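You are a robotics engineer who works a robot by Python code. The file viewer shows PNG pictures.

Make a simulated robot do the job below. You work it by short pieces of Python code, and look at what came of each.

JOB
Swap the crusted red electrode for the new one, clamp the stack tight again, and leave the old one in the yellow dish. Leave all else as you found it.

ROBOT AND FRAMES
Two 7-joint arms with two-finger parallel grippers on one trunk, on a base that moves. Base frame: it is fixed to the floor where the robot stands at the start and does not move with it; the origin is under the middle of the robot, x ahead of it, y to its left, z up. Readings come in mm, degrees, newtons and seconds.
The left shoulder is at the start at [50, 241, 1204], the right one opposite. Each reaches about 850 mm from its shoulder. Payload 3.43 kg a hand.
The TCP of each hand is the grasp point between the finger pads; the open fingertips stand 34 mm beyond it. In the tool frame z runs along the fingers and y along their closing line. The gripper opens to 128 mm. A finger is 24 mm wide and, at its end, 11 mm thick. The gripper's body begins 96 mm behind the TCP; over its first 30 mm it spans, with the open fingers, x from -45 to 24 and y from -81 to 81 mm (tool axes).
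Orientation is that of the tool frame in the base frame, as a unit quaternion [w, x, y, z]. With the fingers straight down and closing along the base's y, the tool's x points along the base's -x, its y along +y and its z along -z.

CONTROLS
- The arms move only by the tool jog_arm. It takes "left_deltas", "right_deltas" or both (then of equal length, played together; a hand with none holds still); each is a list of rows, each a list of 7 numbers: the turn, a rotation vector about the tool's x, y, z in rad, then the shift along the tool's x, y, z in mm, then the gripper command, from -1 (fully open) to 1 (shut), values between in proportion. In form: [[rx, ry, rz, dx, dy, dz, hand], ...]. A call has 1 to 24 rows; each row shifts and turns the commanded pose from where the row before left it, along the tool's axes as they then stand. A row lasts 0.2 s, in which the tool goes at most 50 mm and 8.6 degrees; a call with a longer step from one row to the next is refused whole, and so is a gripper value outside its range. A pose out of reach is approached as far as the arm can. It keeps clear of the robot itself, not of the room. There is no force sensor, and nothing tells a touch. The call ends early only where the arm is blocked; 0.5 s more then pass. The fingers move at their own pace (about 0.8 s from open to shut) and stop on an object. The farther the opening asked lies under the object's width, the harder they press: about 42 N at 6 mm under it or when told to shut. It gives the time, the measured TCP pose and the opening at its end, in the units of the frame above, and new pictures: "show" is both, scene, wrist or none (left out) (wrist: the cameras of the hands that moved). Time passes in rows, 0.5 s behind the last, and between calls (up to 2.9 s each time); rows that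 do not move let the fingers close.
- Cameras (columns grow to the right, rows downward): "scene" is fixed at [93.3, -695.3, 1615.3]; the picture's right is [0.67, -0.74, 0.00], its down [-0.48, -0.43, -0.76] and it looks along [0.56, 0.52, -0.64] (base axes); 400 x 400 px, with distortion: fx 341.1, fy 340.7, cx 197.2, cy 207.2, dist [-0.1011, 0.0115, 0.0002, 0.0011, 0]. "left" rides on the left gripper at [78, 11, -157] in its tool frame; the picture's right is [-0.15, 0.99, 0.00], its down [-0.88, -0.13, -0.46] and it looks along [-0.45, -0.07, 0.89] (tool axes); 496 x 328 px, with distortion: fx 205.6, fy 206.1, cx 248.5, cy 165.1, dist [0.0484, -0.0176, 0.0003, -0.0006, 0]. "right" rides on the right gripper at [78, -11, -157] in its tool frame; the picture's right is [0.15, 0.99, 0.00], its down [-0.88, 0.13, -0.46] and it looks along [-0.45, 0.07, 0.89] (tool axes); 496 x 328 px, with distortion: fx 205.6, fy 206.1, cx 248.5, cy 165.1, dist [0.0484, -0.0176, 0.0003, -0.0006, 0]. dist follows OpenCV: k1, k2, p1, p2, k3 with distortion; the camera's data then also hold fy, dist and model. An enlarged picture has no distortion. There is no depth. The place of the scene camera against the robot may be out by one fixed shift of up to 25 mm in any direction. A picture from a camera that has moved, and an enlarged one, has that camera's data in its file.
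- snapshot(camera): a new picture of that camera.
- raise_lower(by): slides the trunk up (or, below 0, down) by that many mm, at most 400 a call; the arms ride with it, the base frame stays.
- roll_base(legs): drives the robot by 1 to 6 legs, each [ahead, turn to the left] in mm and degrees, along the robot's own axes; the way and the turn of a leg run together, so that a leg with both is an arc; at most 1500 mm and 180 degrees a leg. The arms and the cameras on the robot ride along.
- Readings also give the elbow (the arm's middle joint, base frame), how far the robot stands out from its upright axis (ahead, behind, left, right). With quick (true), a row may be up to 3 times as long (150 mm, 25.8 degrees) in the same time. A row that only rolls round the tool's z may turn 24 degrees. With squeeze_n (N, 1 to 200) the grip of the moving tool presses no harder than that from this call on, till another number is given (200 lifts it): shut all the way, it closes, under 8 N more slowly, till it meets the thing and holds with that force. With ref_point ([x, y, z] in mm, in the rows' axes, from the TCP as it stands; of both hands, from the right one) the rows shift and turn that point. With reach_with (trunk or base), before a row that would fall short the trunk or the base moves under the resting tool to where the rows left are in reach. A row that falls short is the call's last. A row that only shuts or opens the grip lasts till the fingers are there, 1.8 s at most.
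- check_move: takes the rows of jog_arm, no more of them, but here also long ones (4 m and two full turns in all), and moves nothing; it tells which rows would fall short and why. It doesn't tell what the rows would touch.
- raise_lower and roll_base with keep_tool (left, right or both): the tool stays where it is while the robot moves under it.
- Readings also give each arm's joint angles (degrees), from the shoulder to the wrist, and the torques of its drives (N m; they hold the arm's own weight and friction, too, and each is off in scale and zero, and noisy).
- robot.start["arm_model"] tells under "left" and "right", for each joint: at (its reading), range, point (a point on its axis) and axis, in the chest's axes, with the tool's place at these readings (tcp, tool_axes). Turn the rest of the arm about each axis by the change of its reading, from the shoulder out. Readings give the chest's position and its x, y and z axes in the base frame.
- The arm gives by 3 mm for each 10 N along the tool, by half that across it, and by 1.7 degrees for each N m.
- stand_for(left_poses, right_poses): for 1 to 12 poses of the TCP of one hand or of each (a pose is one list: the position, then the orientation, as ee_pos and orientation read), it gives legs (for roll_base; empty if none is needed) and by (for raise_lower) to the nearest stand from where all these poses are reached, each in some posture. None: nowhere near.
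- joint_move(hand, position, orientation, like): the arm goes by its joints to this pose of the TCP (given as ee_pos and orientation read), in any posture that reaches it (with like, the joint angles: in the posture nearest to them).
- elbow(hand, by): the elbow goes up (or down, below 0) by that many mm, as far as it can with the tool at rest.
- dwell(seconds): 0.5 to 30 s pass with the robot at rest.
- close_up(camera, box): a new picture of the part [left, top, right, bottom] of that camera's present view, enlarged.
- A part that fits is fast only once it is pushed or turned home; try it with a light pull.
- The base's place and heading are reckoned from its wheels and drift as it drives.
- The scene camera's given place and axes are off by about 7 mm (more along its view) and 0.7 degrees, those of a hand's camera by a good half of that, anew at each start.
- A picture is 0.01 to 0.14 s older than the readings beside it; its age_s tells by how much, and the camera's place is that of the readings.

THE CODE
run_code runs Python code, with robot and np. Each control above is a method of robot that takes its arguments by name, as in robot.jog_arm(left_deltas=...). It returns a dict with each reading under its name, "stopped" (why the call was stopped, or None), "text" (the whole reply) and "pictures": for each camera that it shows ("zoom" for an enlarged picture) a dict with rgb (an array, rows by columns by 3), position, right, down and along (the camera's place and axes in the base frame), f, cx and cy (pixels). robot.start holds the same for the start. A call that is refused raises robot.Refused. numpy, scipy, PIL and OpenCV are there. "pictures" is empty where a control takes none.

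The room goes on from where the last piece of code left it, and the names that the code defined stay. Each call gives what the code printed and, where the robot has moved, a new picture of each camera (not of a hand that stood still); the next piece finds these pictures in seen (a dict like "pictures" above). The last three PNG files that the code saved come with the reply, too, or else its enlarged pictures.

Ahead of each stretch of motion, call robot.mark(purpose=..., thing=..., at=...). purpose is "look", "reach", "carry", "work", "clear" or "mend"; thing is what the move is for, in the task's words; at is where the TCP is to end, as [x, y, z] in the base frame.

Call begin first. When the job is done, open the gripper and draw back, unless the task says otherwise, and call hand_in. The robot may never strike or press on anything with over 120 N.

Request:
begin()

```text
The code runs in /workdir/runs/start0.
t: 0.0
left_ee_pos: [304.2, -18.1, 1135.9]
left_orientation: [0.0, -0.001, 1.0, 0.0]
left_width: 128.0
left_joint angles: [116.6, 11.0, -83.3, 105.7, -61.7, 93.6, -82.7]
left_joint torques: [11.98, 2.96, 5.71, -2.06, 0.12, 0.2, 0.09]
left_elbow: [324.7, 282.3, 1342.5]
right_ee_pos: [345.8, -418.3, 1164.2]
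right_orientation: [0.0, 0.0, 1.0, 0.001]
right_width: 128.1
right_joint angles: [-4.6, 110.8, 27.1, 106.4, -63.0, 103.8, -154.4]
right_joint torques: [6.39, 10.5, 6.6, -1.65, -0.05, -0.02, 0.15]
right_elbow: [77.4, -528.5, 1317.7]
trunk travel left (down, up): [-375.0, 26.0]
robot x, y, heading: [0.6, 0.3, 0.1]
stands out: [391.0, 280.0, 333.0, 597.0]
chest position: [-1.0, -0.9, 1204.1]
chest axes: [[1.0, 0.0, 0.0], [0.0, 1.0, 0.0], [0.0, 0.0, 1.0]]
at 0 s; pictures: scene, right, left
```

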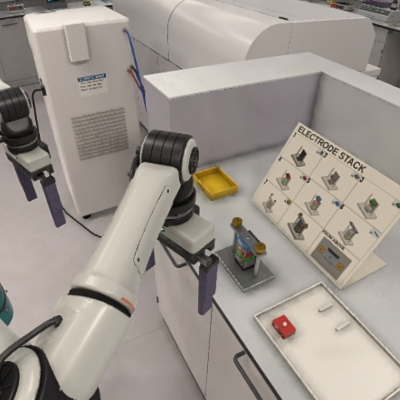

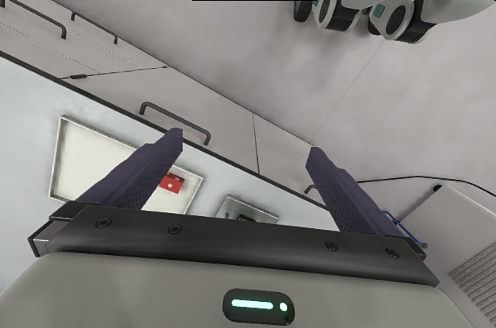

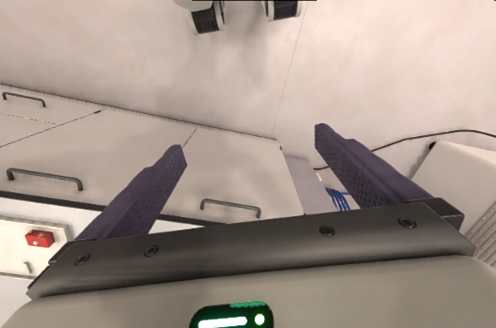

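```python
from PIL import Image
import cv2
def save(p,name):
    Image.fromarray(np.asarray(p['rgb']).astype(np.uint8)).save(name)
print(robot.start.keys())
print(robot.start['arm_model'])
for i,box in enumerate([[245,115,400,290],[205,205,290,300],[250,275,400,400]]):
    r=robot.close_up(camera='scene',box=box)
    p=r['pictures']['zoom']; print({k:(v if k!='rgb' else v.shape) for k,v in p.items()})
    save(p,f'z{i}.png')
```

```text
dict_keys(['stopped', 'text', 't', 'left_ee_pos', 'left_orientation', 'left_width', 'left_joint angles', 'left_joint torques', 'left_elbow', 'right_ee_pos', 'right_orientation', 'right_width', 'right_joint angles', 'right_joint torques', 'right_elbow', 'trunk travel left (down, up)', 'robot x, y, heading', 'stands out', 'chest position', 'chest axes', 'pictures', 'arm_model'])
{'left': {'at': [116.58, 10.97, -83.26, 105.65, -61.67, 93.59, -82.73], 'range': [[-66.0, 170.0], [-23.0, 147.0], [-147.0, 147.0], [2.0, 144.0], [-164.0, 164.0], [-115.0, 115.0], [-172.0, 172.0]], 'point': [[50.0, 176.8, 0.0], [50.0, 241.2, 0.0], [131.6, 258.9, 40.9], [324.5, 280.7, 140.0], [330.1, 184.0, 155.6], [304.6, -18.0, 168.7], [304.7, -18.0, 113.7]], 'axis': [[0.0, -1.0, 0.0], [-0.4475, 0.0, 0.8943], [-0.8779, -0.1904, -0.4393], [0.4644, -0.1153, -0.8781], [0.1247, 0.9901, -0.0641], [0.9922, -0.1249, 0.0006], [-0.0004, 0.0015, 1.0]], 'slides': [False, False, False, False, False, False, False], 'tcp': [304.7, -18.3, -67.3], 'tool_axes': [[-1.0, -0.0017, -0.0004], [-0.0017, 1.0, -0.0015], [0.0004, -0.0015, -1.0]]}, 'right': {'at': [-4.63, 110.83, 27.08, 106.38, -63.04, 103.75, -154.45], 'range': [[-66.0, 170.0], [-23.0, 147.0], [-147.0, 147.0], [2.0, 144.0], [-164.0, 164.0], [-115.0, 115.0], [-172.0, 172.0]], 'point': [[50.0, -176.7, 0.0], [50.0, -241.1, 0.0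], [52.7, -328.1, 33.0], [77.3, -527.7, 116.9], [167.2, -504.5, 148.5], [346.0, -419.0, 197.1], [346.0, -418.9, 142.1]], 'axis': [[0.0, -1.0, 0.0], [-0.9967, 0.0, 0.0807], [0.0287, -0.9347, 0.3544], [-0.3866, 0.3166, 0.8662], [0.8763, 0.4189, 0.238], [-0.4315, 0.9021, 0.0011], [-0.0002, 0.0011, -1.0]], 'slides': [False, False, False, False, False, False, False], 'tcp': [345.9, -418.8, -38.9], 'tool_axes': [[-1.0, -0.0002, 0.0002], [-0.0002, 1.0, 0.0011], [-0.0002, 0.0011, -1.0]]}}
{'position': array([  93.3, -695.3, 1615.3]), 'right': array([ 0.6743, -0.7384,  0.    ]), 'down': array([-0.4757, -0.4343, -0.7649]), 'along': array([ 0.5648,  0.5158, -0.6441]), 'f': 745.6, 'cx': -83.8, 'cy': 211.0, 'age_s': 0.028, 'rgb': (400, 400, 3)}
{'position': array([  93.3, -695.3, 1615.3]), 'right': array([ 0.6743, -0.7384,  0.    ]), 'down': array([-0.4757, -0.4343, -0.7649]), 'along': array([ 0.5648,  0.5158, -0.6441]), 'f': 1414.5, 'cx': -11.4, 'cy': 8.9, 'age_s': 0.028, 'rgb': (400, 400, 3)}
{'position': array([  93.3, -695.3, 1615.3]), 'right': array([ 0.6743, -0.7384,  0.    ]), 'down': array([-0.4757, -0.4343, -0.7649]), 'along': array([ 0.5648,  0.5158, -0.6441]), 'f': 828.4, 'cx': -129.0, 'cy': -134.9, 'age_s': 0.028, 'rgb': (400, 400, 3)}
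at 0 s; pictures: z0.png, z1.png, z2.png
```

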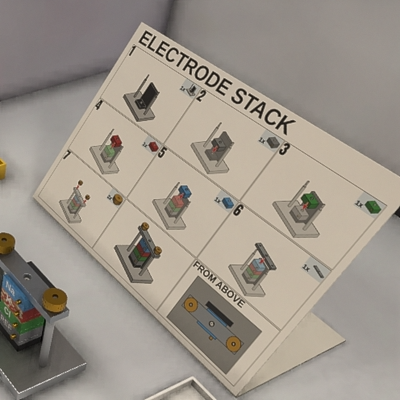

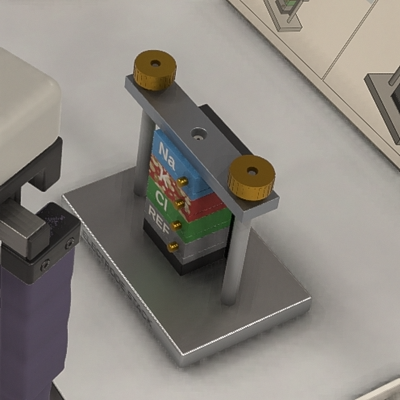

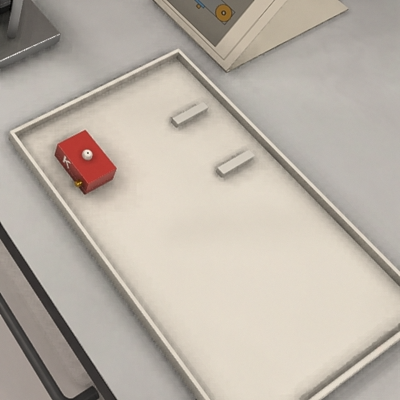

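```python
def zoom(cam,box,name,scale=2):
    r=robot.close_up(camera=cam,box=box)
    p=r['pictures']['zoom']
    im=Image.fromarray(np.asarray(p['rgb']).astype(np.uint8))
    im=im.resize((im.width*scale,im.height*scale),Image.LANCZOS); im.save(name)
    return p
zoom('scene',[275,135,345,205],'z0.png')
zoom('scene',[325,165,395,235],'z1.png')
zoom('scene',[255,175,325,245],'z2.png')
```

```text
at 0 s; pictures: z0.png, z1.png, z2.png
```

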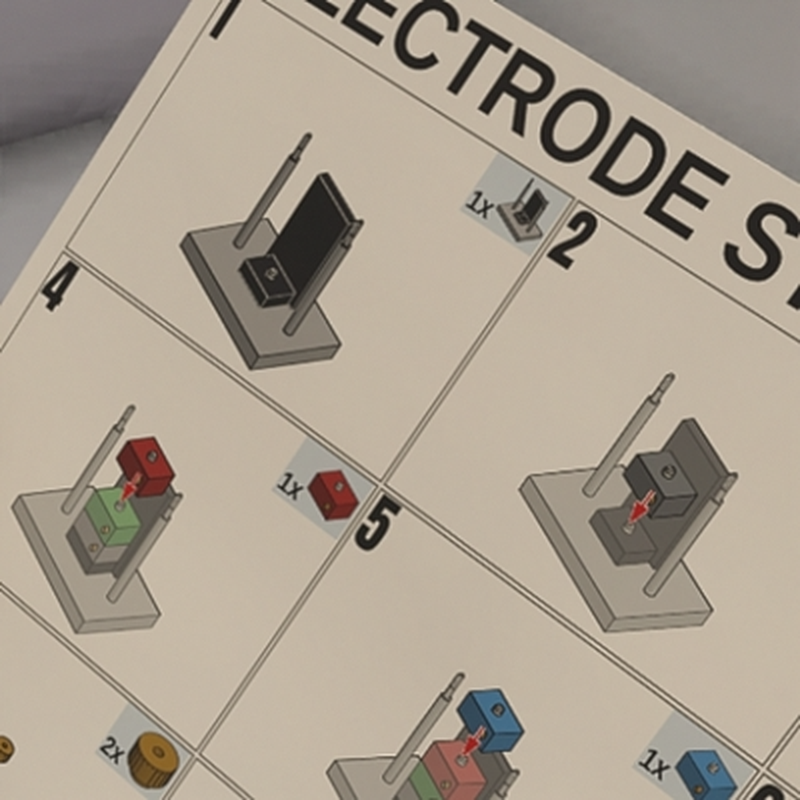

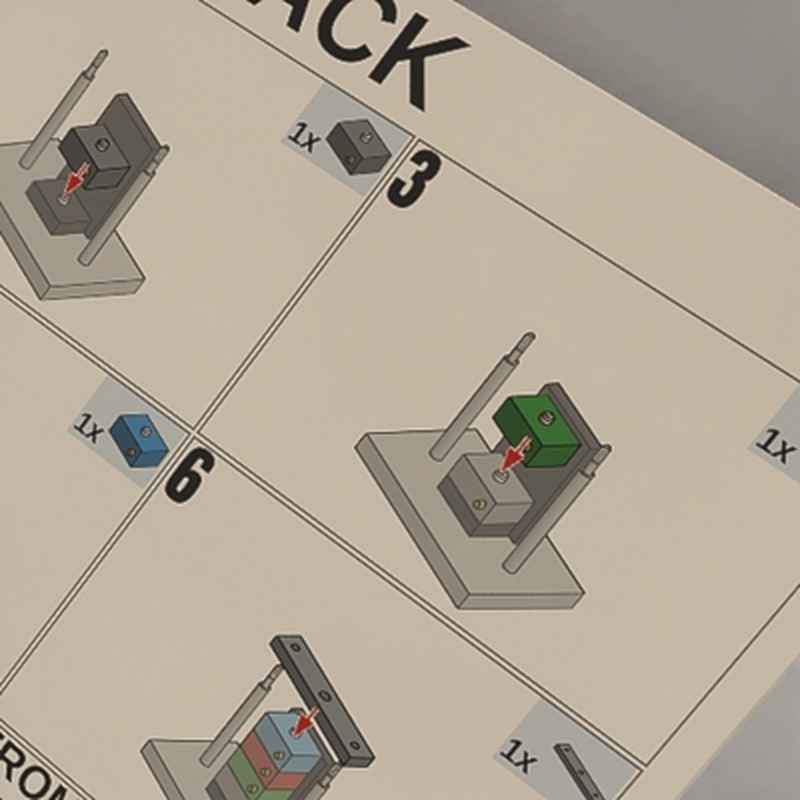

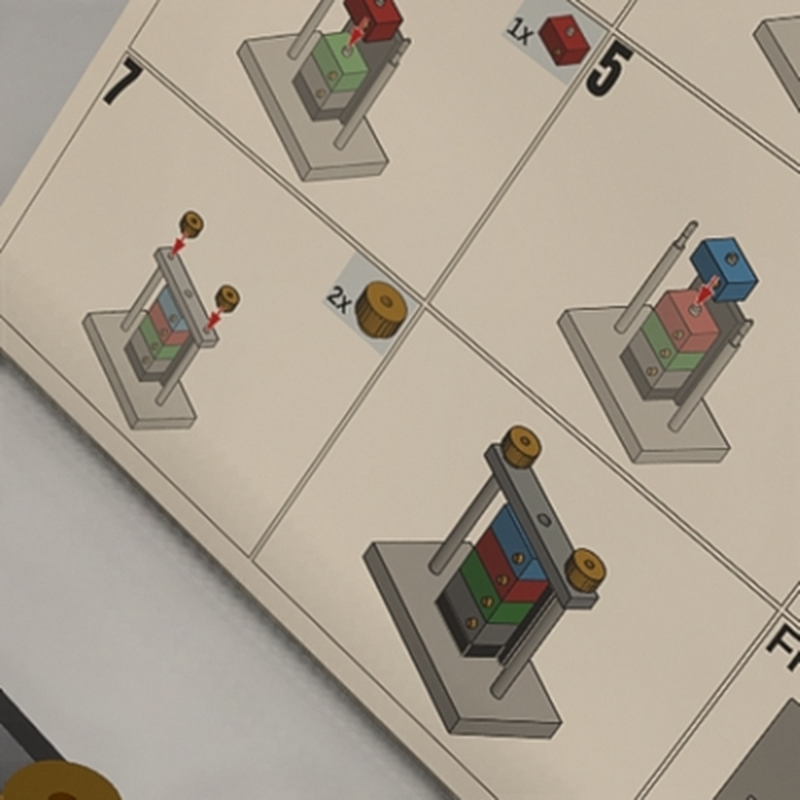

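```python
zoom('scene',[300,215,370,285],'z0.png')
Zs=zoom('scene',[215,210,282,277],'z1.png')
zoom('scene',[260,295,327,362],'z2.png')
print({k:v for k,v in Zs.items() if k!='rgb'})
```

```text
{'position': array([  93.3, -695.3, 1615.3]), 'right': array([ 0.6743, -0.7384,  0.    ]), 'down': array([-0.4757, -0.4343, -0.7649]), 'along': array([ 0.5648,  0.5158, -0.6441]), 'f': 2012.6, 'cx': -105.3, 'cy': -16.5, 'age_s': 0.028}
at 0 s; pictures: z0.png, z1.png, z2.png
```

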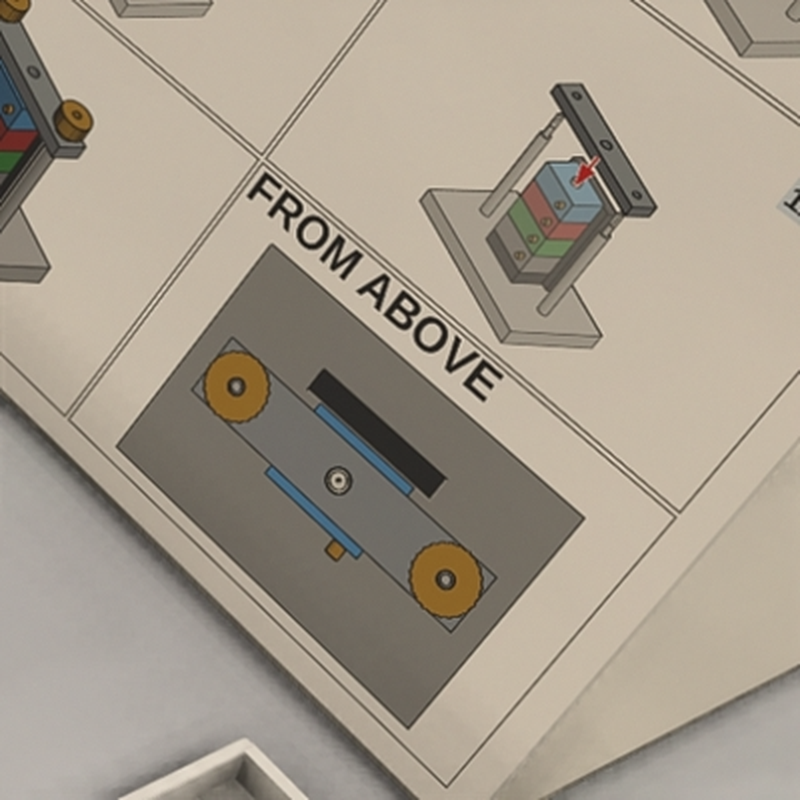

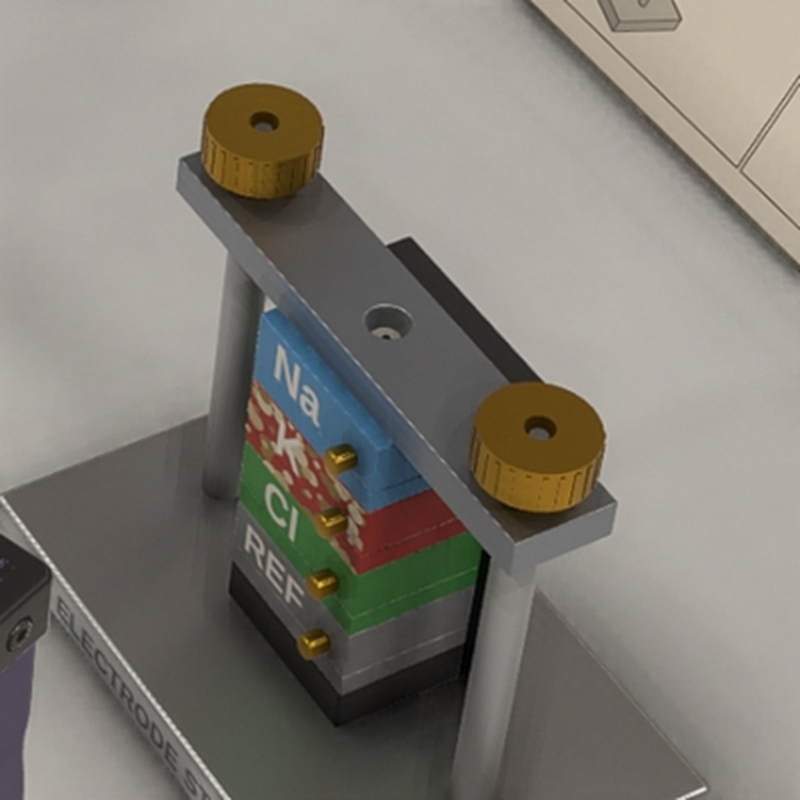

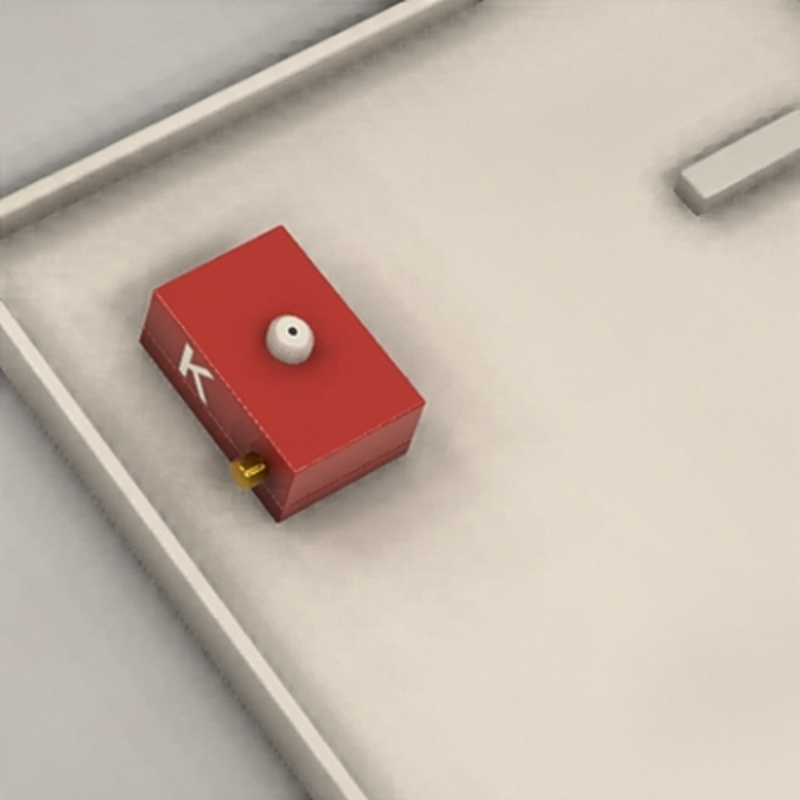

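```python
Zr=zoom('right',[130,150,300,250],'z0.png')
Zl=zoom('left',[0,205,100,280],'z1.png')
Zw=zoom('scene',[180,150,280,250],'z2.png')
for Z in (Zr,Zl,Zw): print({k:(v if k!='rgb' else v.shape) for k,v in Z.items()})
S0=robot.start['pictures']
for k in S0: print(k,{a:(v if a!='rgb' else v.shape) for a,v in S0[k].items()})
```

```text
{'position': array([ 268.7, -430.5, 1321.9]), 'right': array([-1.470e-01,  9.891e-01,  4.000e-04]), 'down': array([0.8803, 0.1306, 0.4561]), 'along': array([ 0.4511,  0.0675, -0.8899]), 'f': 606.3, 'cx': 344.3, 'cy': 60.5, 'age_s': 0.029, 'rgb': (324, 496, 3)}
{'position': array([ 226. ,   -7.6, 1293. ]), 'right': array([ 1.455e-01,  9.894e-01, -6.000e-04]), 'down': array([ 0.8809, -0.1292,  0.4553]), 'along': array([ 0.4504, -0.0668, -0.8903]), 'f': 912.6, 'cx': 1091.4, 'cy': -170.4, 'age_s': 0.044, 'rgb': (324, 496, 3)}
{'position': array([  93.3, -695.3, 1615.3]), 'right': array([ 0.6743, -0.7384,  0.    ]), 'down': array([-0.4757, -0.4343, -0.7649]), 'along': array([ 0.5648,  0.5158, -0.6441]), 'f': 1352.0, 'cx': 68.8, 'cy': 228.9, 'age_s': 0.028, 'rgb': (400, 400, 3)}
scene {'position': array([  93.3, -695.3, 1615.3]), 'right': array([ 0.6743, -0.7384,  0.    ]), 'down': array([-0.4757, -0.4343, -0.7649]), 'along': array([ 0.5648,  0.5158, -0.6441]), 'f': 341.1, 'cx': 197.2, 'cy': 207.2, 'fy': 340.7, 'dist': array([-0.1011,  0.0115,  0.0002,  0.0011,  0.    ]), 'model': 'radial', 'age_s': 0.028, 'rgb': (400, 400, 3)}
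right {'position': array([ 268.7, -430.5, 1321.9]), 'right': array([-1.470e-01,  9.891e-01,  4.000e-04]), 'down': array([0.8803, 0.1306, 0.4561]), 'along': array([ 0.4511,  0.0675, -0.8899]), 'f': 205.6, 'cx': 248.5, 'cy': 165.1, 'fy': 206.1, 'dist': array([ 0.0484, -0.0176,  0.0003, -0.0006,  0.    ]), 'model': 'radial', 'age_s': 0.029, 'rgb': (328, 496, 3)}
left {'position': array([ 226. ,   -7.6, 1293. ]), 'right': array([ 1.455e-01,  9.894e-01, -6.000e-04]), 'down': array([ 0.8809, -0.1292,  0.4553]), 'along': array([ 0.4504, -0.0668, -0.8903]), 'f': 205.6, 'cx': 248.5, 'cy': 165.1, 'fy': 206.1, 'dist': array([ 0.0484, -0.0176,  0.0003, -0.0006,  0.    ]), 'model': 'radial', 'age_s': 0.044, 'rgb': (328, 496, 3)}
at 0 s; pictures: z0.png, z1.png, z2.png
```

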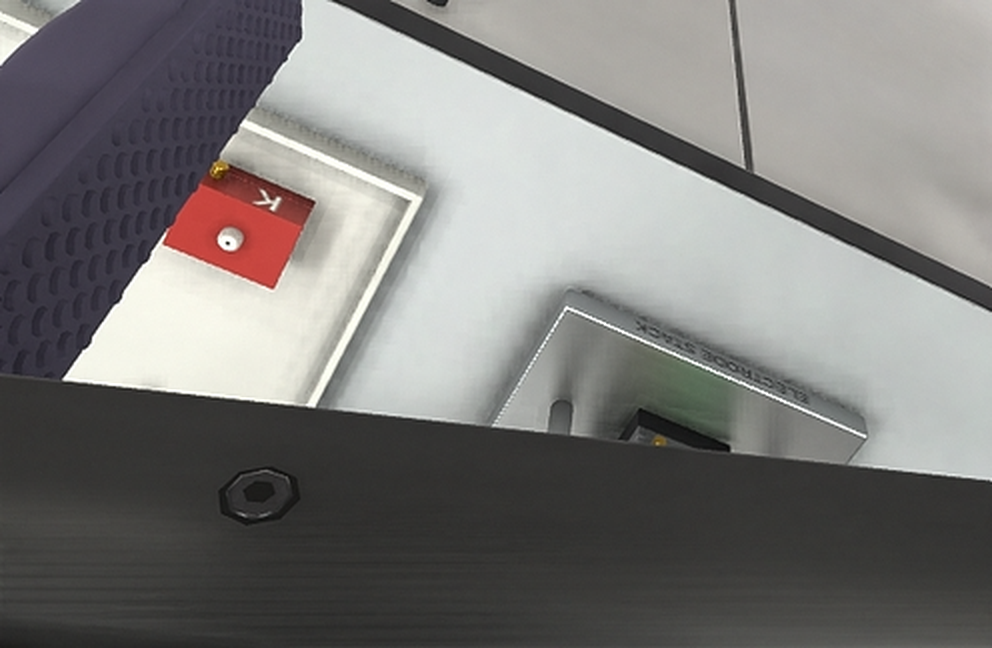

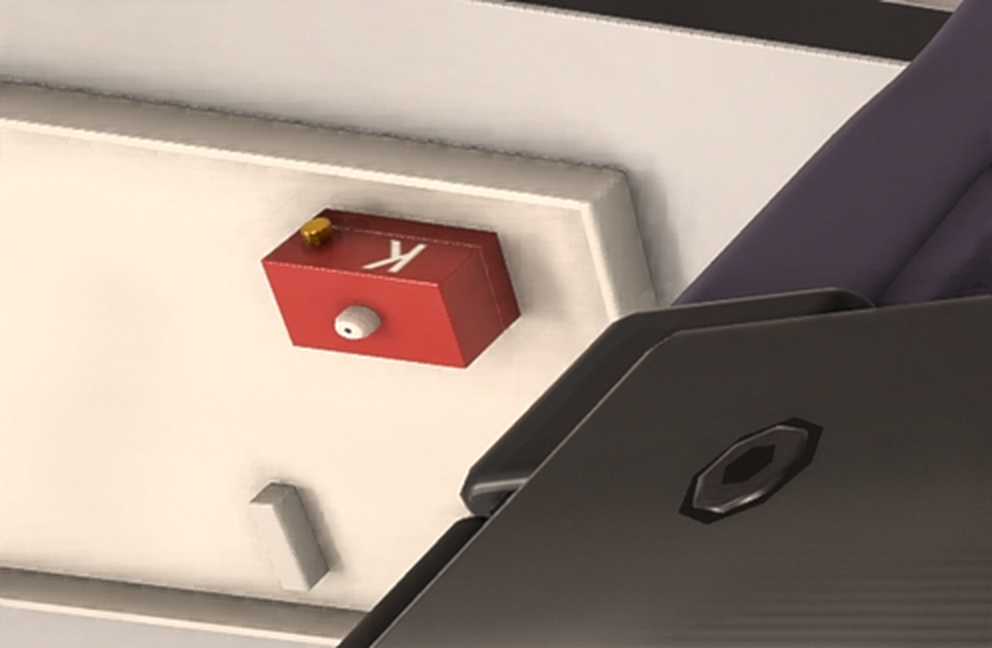

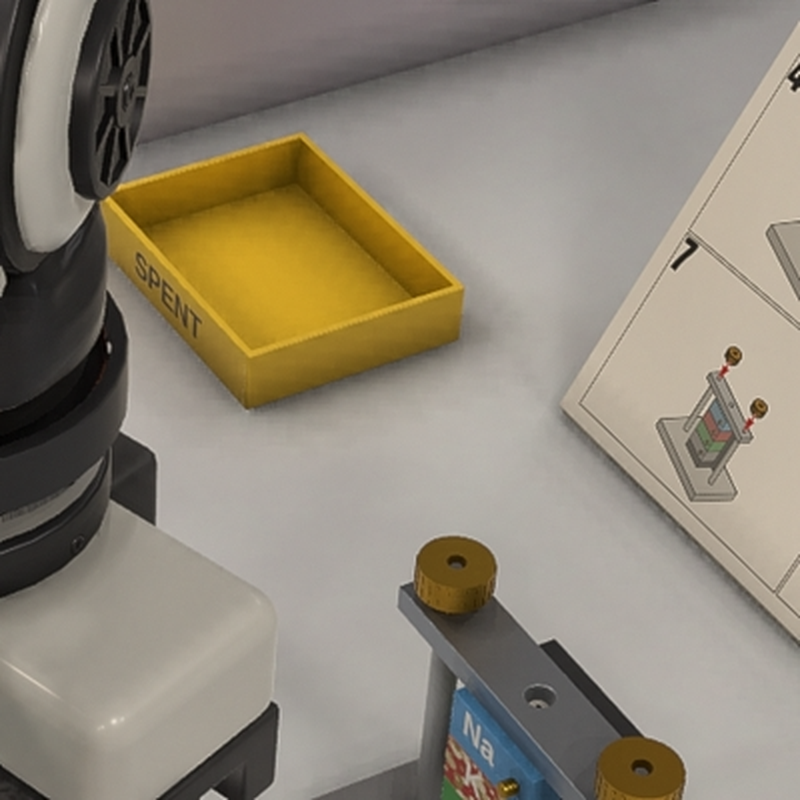

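```python
from scipy.spatial.transform import Rotation as Rot
from scipy.optimize import least_squares
np.set_printoptions(precision=2,suppress=True,linewidth=150)
def ray(p,U,V,s=2):
    u=(U+0.5)/s-0.5; v=(V+0.5)/s-0.5
    fy=p.get('fy',p['f'])
    x=(u-p['cx'])/p['f']; y=(v-p['cy'])/fy
    if 'dist' in p:
        K=np.array([[p['f'],0,p['cx']],[0,fy,p['cy']],[0,0,1.]])
        x,y=cv2.undistortPoints(np.array([[[u,v]]],float),K,np.array(p['dist'],float))[0,0]
    d=x*np.array(p['right'])+y*np.array(p['down'])+np.array(p['along'])
    return np.array(p['position'],float),d/np.linalg.norm(d)
def tri(rays):
    A=np.zeros((3,3));b=np.zeros(3)
    for o,d in rays:
        M=np.eye(3)-np.outer(d,d);A+=M;b+=M@o
    X=np.linalg.solve(A,b)
    return X,[round(float(np.linalg.norm((np.eye(3)-np.outer(d,d))@(X-o))),2) for o,d in rays]
def onz(r,z):
    o,d=r; return o+d*(z-o[2])/d[2]
def proj(p,X,s=2):
    X=np.asarray(X,float)-np.array(p['position'])
    x=X@np.array(p['right']);y=X@np.array(p['down']);z=X@np.array(p['along'])
    x=x/z;y=y/z
    if 'dist' in p:
        k1,k2,p1,p2,k3=p['dist'];r2=x*x+y*y;c=1+k1*r2+k2*r2*r2+k3*r2**3
        x,y=x*c+2*p1*x*y+p2*(r2+2*x*x),y*c+p1*(r2+2*y*y)+2*p2*x*y
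    u=p['f']*x+p['cx'];v=p.get('fy',p['f'])*y+p['cy']
    return np.stack([(u+0.5)*s-0.5,(v+0.5)*s-0.5],-1)
Zn=robot.close_up(camera='scene',box=[260,295,327,362])['pictures']['zoom']
Zb=zoom('scene',[205,205,290,300],'z0.png')
Zt=zoom('scene',[250,275,400,400],'z1.png')
print('nipple',tri([ray(Zr,228,243),ray(Zl,347,330)]),tri([ray(Zr,228,243),ray(Zn,292,331)]),tri([ray(Zl,347,330),ray(Zn,292,331)]))
print('front-left top',tri([ray(Zr,303,224),ray(Zl,438,283)]),tri([ray(Zr,303,224),ray(Zl,438,283),ray(Zn,155,291)]))
print('back-left top',tri([ray(Zr,275,289),ray(Zl,466,367)]),tri([ray(Zr,275,289),ray(Zl,466,367),ray(Zn,282,226)]))
print('front-right top',tri([ray(Zl,262,261),ray(Zn,297,472)]))
print('back-right top',tri([ray(Zl,294,345),ray(Zn,425,403)]))
print('front-left bot',tri([ray(Zr,315,201),ray(Zl,497,233)]),tri([ray(Zr,315,201),ray(Zl,497,233),ray(Zn,139,340)]))
```

```text
nipple (array([ 544.14, -567.98,  928.79]), [1.38, 1.38]) (array([ 532.28, -565.19,  935.4 ]), [7.31, 7.31]) (array([ 535.39, -564.05,  927.9 ]), [5.92, 5.92])
front-left top (array([ 535.91, -541.3 ,  922.69]), [0.94, 0.94]) (array([ 530.12, -538.84,  923.51]), [5.46, 3.3, 8.38])
back-left top (array([ 567.48, -552.08,  923.  ]), [1.34, 1.34]) (array([ 561.2 , -549.63,  923.61]), [6.1, 3.29, 8.99])
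front-right top (array([ 512.88, -579.85,  922.54]), [5.81, 5.81])
back-right top (array([ 543.23, -590.72,  922.29]), [6.1, 6.1])
front-left bot (array([ 537.25, -542.09,  902.81]), [1.24, 1.24]) (array([ 530.52, -538.71,  904.67]), [6.22, 3.3, 8.92])
at 0 s; pictures: z0.png, z1.png
```

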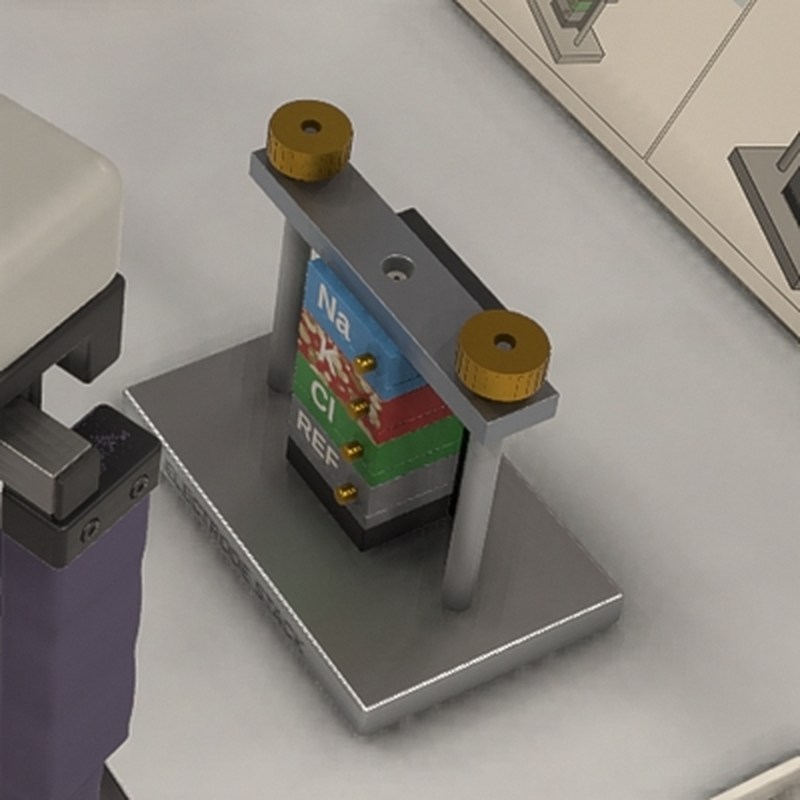

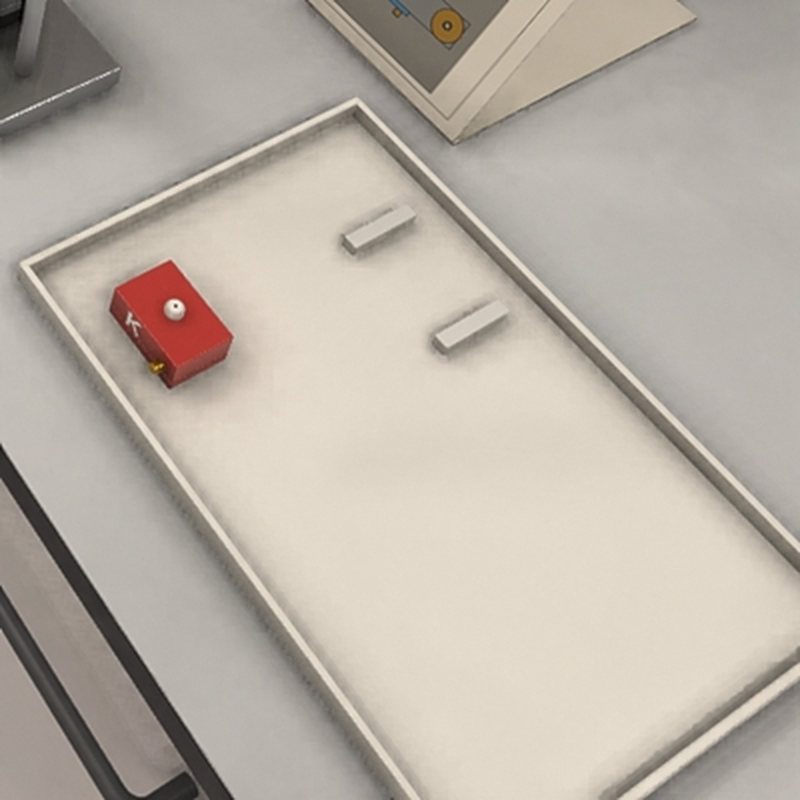

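```python
pts=[(tri([ray(Zr,228,243),ray(Zl,347,330)])[0],Zn,(292,331)),
(tri([ray(Zr,303,224),ray(Zl,438,283)])[0],Zn,(155,291)),
(tri([ray(Zr,275,289),ray(Zl,466,367)])[0],Zn,(282,226)),
(tri([ray(Zr,419,197),ray(Zl,587,204)])[0],Zt,(20,263))]
print([p[0] for p in pts])
def shifted(p,s):
    q=dict(p);q['position']=np.array(p['position'])+s;return q
def res(s):
    out=[]
    for X,p,uv in pts:
        o,d=ray(shifted(p,s),*uv);out+=list((np.eye(3)-np.outer(d,d))@(X-o))
    for uvr,uvs in [((567,307),(366,709)),((867,436),(124,394))]:
        X,e=tri([ray(Zr,*uvr),ray(shifted(Zb,s),*uvs)]);out+=e
    return np.r_[out,0.05*s]
sol=least_squares(res,np.zeros(3));SH=sol.x;print(SH,sol.fun)
B=shifted(Zb,SH)
for uvr,uvs in [((567,307),(366,709)),((867,436),(124,394)),((641,409),(362,549))]:
    print(tri([ray(Zr,*uvr),ray(B,*uvs)]))
for z in (910,912,914):
  c=[onz(ray(B,*uv),z) for uv in [(124,394),(366,709),(622,594)]]
  print(z,c,np.linalg.norm(c[0]-c[1]),np.linalg.norm(c[2]-c[1]),np.degrees(np.arctan2(*(c[2]-c[1])[[1,0]])),np.degrees(np.arctan2(*(c[0]-c[1])[[1,0]])))
```

```text
[array([ 544.14, -567.98,  928.79]), array([ 535.91, -541.3 ,  922.69]), array([ 567.48, -552.08,  923.  ]), array([ 523.95, -499.47,  911.42])]
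[13.9  -3.25  3.12] [ 0.27  0.14  0.2  -0.57  0.49 -0.24  0.4   0.85  0.44 -0.03 -1.48 -0.44  0.58  0.58  1.1   1.1   0.69 -0.16  0.16]
(array([ 567.12, -436.63,  913.4 ]), [0.58, 0.58])
(array([ 615.92, -300.53,  913.09]), [1.1, 1.1])
(array([ 614.54, -399.85,  914.85]), [0.58, 0.58])
910 [array([ 616.89, -299.6 ,  910.  ]), array([ 568.66, -435.58,  910.  ]), array([ 657.78, -468.91,  910.  ])] 144.2834775641383 95.14622254137495 -20.502913379296654 70.47255484736507
912 [array([ 615.45, -300.73,  912.  ]), array([ 567.35, -436.33,  912.  ]), array([ 656.22, -469.56,  912.  ])] 143.87613661705487 94.87760583587468 -20.502913379296622 70.47255484736505
914 [array([ 614.01, -301.85,  914.  ]), array([ 566.05, -437.07,  914.  ]), array([ 654.67, -470.21,  914.  ])] 143.46879566997134 94.6089891303742 -20.502913379296672 70.47255484736507
at 0 s; pictures: none, as the robot has not moved
```

```python
Ss=shifted(Zs,SH);T=shifted(Zt,SH);W=shifted(Zw,SH);N=shifted(Zn,SH)
def onvert(r,xy):
    o,d=r;t=(np.array(xy[:2])-o[:2])@d[:2]/(d[:2]@d[:2]);X=o+t*d;return X
pR=onz(ray(B,457,600),913);pL=onz(ray(B,282,383),913)
print('posts',pR,pL,np.linalg.norm(pR-pL))
print('nut tops',onvert(ray(Ss,540,427),pR),onvert(ray(Ss,264,121),pL))
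for z in (1015,1020,1025,1030):
    a=onz(ray(Ss,540,427),z);b=onz(ray(Ss,264,121),z)
    print(z,a,b,np.linalg.norm(a-b),np.degrees(np.arctan2(*(b-a)[[1,0]])),'dia',np.linalg.norm(onz(ray(Ss,473,427),z)-onz(ray(Ss,606,436),z)))
c=onz(ray(Ss,339,727),913);print('corner',c)
for n,uv in dict(blk=(343,694),ref=(352,634),cl=(360,572),k=(371,510),na=(380,447)).items(): print(n,onvert(ray(Ss,*uv),c))
print('tray',[onz(ray(T,*uv),912) for uv in [(20,263),(356,99)]])
print('rests',[onz(ray(T,*uv),909) for uv in [(342,235),(352,245),(417,216),(408,205),(433,334),(444,346),(510,312),(499,299)]])
print('dish',[onz(ray(W,*uv),922) for uv in [(248,357),(464,286),(301,133),(100,192)]],onz(ray(W,247,408),900))
print('card',[onz(ray(W,561,407),900),onz(ray(T,456,143),900),onz(ray(T,696,18),900)])
sc=shifted(S0['scene'],SH)
print('tray all',[onz(ray(sc,*uv,s=1),912) for uv in [(254,316),(321,283),(399,362)]])
print('edge',[onz(ray(sc,*uv,s=1),900) for uv in [(213,300),(280,399)]])
```

```text
posts [ 618.83 -433.25  913.  ] [ 654.29 -337.26  913.  ] 102.32223157338981
nut tops [ 619.24 -434.04 1029.7 ] [ 654.76 -337.99 1029.58]
1015 [ 632.02 -427.44 1015.  ] [ 668.32 -329.06 1015.  ] 104.86643877640947 69.74747322209618 dia 26.9854792734703
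1020 [ 627.67 -429.69 1020.  ] [ 663.67 -332.12 1020.  ] 103.99749934223692 69.74747322209619 dia 26.76187344338426
1025 [ 623.33 -431.93 1025.  ] [ 659.02 -335.18 1025.  ] 103.12855990806447 69.74747322209618 dia 26.538267613298288
1030 [ 618.98 -434.18 1030.  ] [ 654.37 -338.24 1030.  ] 102.25962047389203 69.74747322209618 dia 26.314661783212294
corner [ 614.53 -400.5   913.  ]
blk [ 614.47 -400.41  924.28]
ref [ 614.56 -400.56  944.42]
cl [ 614.51 -400.47  964.55]
k [ 614.78 -400.92  984.24]
na [ 614.81 -400.99 1003.56]
tray [array([ 523.9 , -498.03,  912.  ]), array([ 722.17, -572.01,  912.  ])]
rests [array([ 644.36, -604.37,  909.  ]), array([ 642.51, -610.56,  909.  ]), array([ 679.19, -626.66,  909.  ]), array([ 682.14, -620.57,  909.  ]), array([ 624.37, -660.17,  909.  ]), array([ 622.07, -666.55,  909.  ]), array([ 659.41, -681.94,  909.  ]), array([ 662.48, -675.33,  909.  ])]
dish [array([ 797.49, -130.44,  922.  ]), array([ 898.39, -166.93,  922.  ]), array([943.09, -38.11, 922.  ]), array([844.48,  -1.88, 922.  ])] [ 792.46 -134.95  900.  ]
card [array([ 882.32, -232.35,  900.  ]), array([ 741.55, -621.3 ,  900.  ]), array([ 912.22, -684.18,  900.  ])]
tray all [array([ 522.87, -499.74,  912.  ]), array([ 717.47, -573.4 ,  912.  ]), array([ 636.17, -807.52,  912.  ])]
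edge [array([ 498.93, -393.85,  900.  ]), array([ 407.41, -648.85,  900.  ])]
at 0 s; pictures: none, as the robot has not moved
```

```python
F1=zoom('scene',[165,240,245,320],'z0.png')
F2=zoom('scene',[0,150,85,235],'z1.png')
F3=zoom('left',[150,90,400,255],'z2.png')
AM=robot.start['arm_model']
def fk(q,hand='left',full=False):
    m=AM[hand];R=np.eye(3);t=np.zeros(3);P=[]
    for i in range(7):
        a=np.array(m['axis'][i]);a=a/np.linalg.norm(a);p=np.array(m['point'][i])
        P.append(R@p+t)
        Ri=Rot.from_rotvec(a*np.radians(q[i]-m['at'][i])).as_matrix()
        t=t+R@(p-Ri@p);R=R@Ri
    pos=R@np.array(m['tcp'])+t;Rt=R@np.array(m['tool_axes']).T
    return (pos,Rt,P) if full else (pos,Rt)
q=np.array(AM['left']['at'])
for e in (2,10,20,30,40,60,90,120,144):
    q2=q.copy();q2[3]=e;P=fk(q2,full=True)[2];print(e,np.linalg.norm(P[5]-P[1]))
for nm,c,uvs in [('l','left',[(208,33),(285,20)]),('r','right',[(302,22),(338,30),(410,42),(380,35)])]:
    print(nm,[onz(ray(S0[c],*uv,s=1),30) for uv in uvs])
```

```text
2 610.6920058819375
10 611.250788236022
20 607.7636903372078
30 599.6523949980018
40 586.9786858129011
60 548.3642223344877
90 459.7217005603843
120 339.7777305699743
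144 226.74935037680655
l [array([  83.59, -197.19,   30.  ]), array([ 86.88, 196.85,  30.  ])]
r [array([  68.69, -181.64,   30.  ]), array([75.8, 12.5, 30. ]), array([ 75.39, 406.03,  30.  ]), array([ 67.15, 236.52,  30.  ])]
at 0 s; pictures: z0.png, z1.png, z2.png
```

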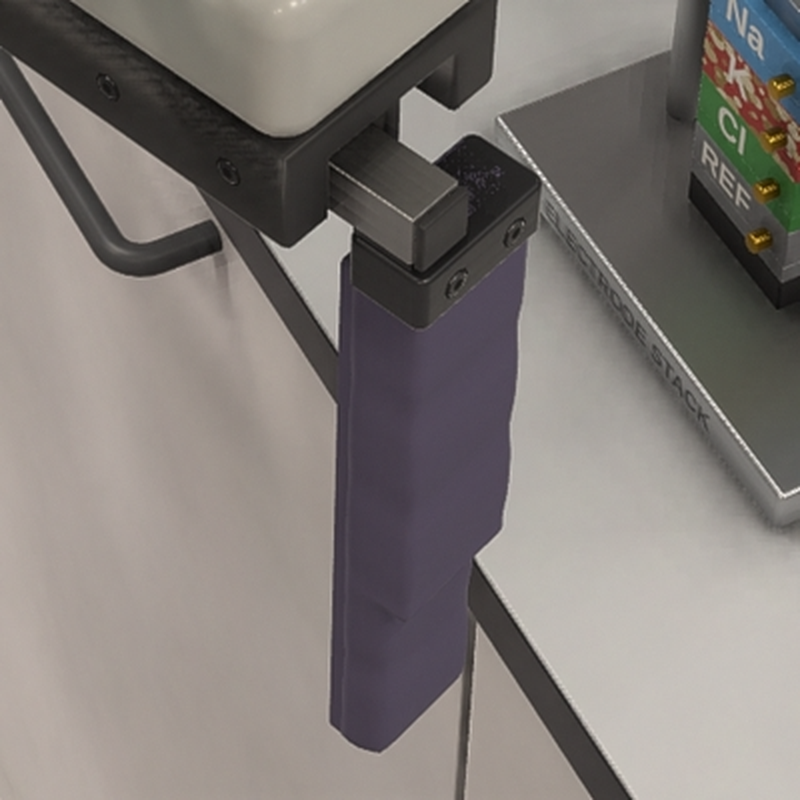

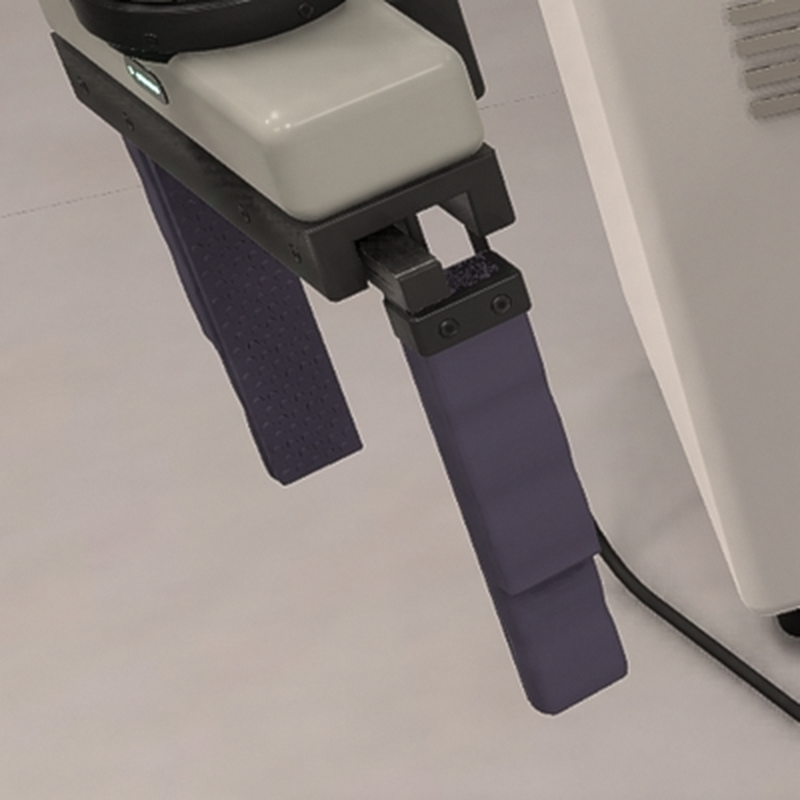

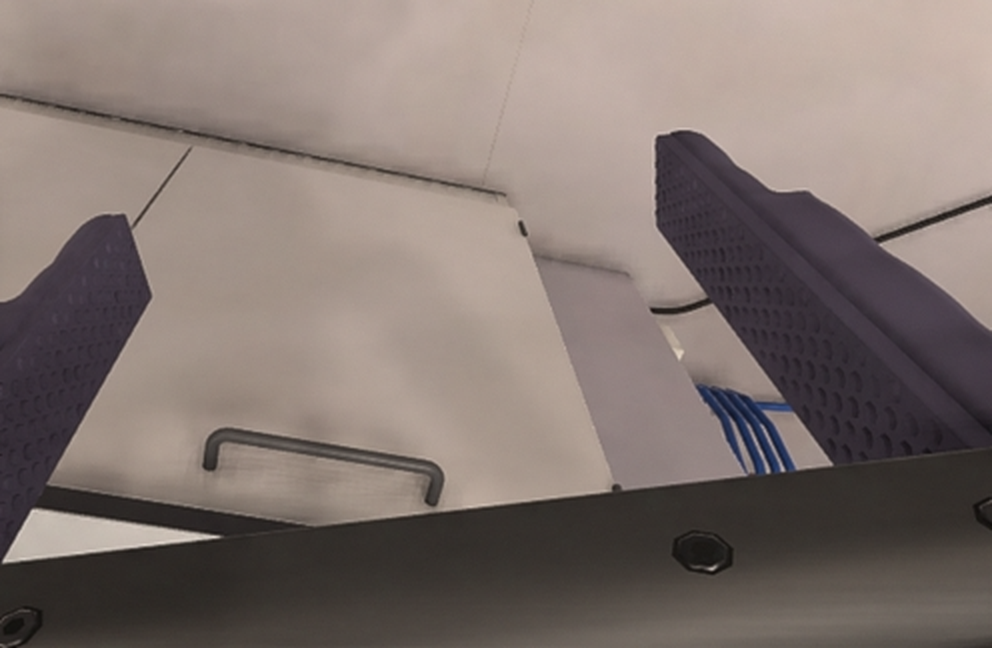

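```python
G1=zoom('right',[270,0,496,150],'z0.png')
G2=zoom('left',[130,0,356,150],'z1.png')
F4=zoom('left',[300,110,450,210],'z2.png')
def quat2R(q): return Rot.from_quat([q[1],q[2],q[3],q[0]]).as_matrix()
Rl=quat2R(robot.start['left_orientation']);pl=np.array(robot.start['left_ee_pos'])
def toolray(r,p,R): return R.T@(r[0]-p),R.T@r[1]
def onax(r,ax,val):
    o,d=r;return o+d*(val-o[ax])/d[ax]
for uv in [(656,138),(657,227),(125,216),(151,296)]:
    r=toolray(ray(F3,*uv),pl,Rl);print(uv,onax(r,2,34),onax(r,1,np.sign(r[1][1])*64))
for uv in [(700,134),(769,190),(808,192),(878,240),(991,336)]:
    r=toolray(ray(F3,*uv),pl,Rl);print(uv,onax(r,0,12),onax(r,0,13))
```

```text
(656, 138) [14.33 64.24 34.  ] [14.61 64.   33.15]
(657, 227) [-8.86 64.41 34.  ] [-8.2  64.   32.53]
(125, 216) [ 13.74 -67.29  34.  ] [ 16.46 -64.    25.93]
(151, 296) [ -9.02 -67.19  34.  ] [ -5.45 -64.    26.17]
(700, 134) [12.   76.38 39.24] [13.   75.38 36.27]
(769, 190) [12.   76.74 -1.32] [13.   75.75 -3.68]
(808, 192) [12.   82.8  -4.97] [13.   81.71 -7.27]
(878, 240) [ 12.    83.75 -29.21] [ 13.    82.65 -31.15]
(991, 336) [ 12.    82.05 -61.47] [ 13.    80.97 -62.92]
at 0 s; pictures: z0.png, z1.png, z2.png
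```

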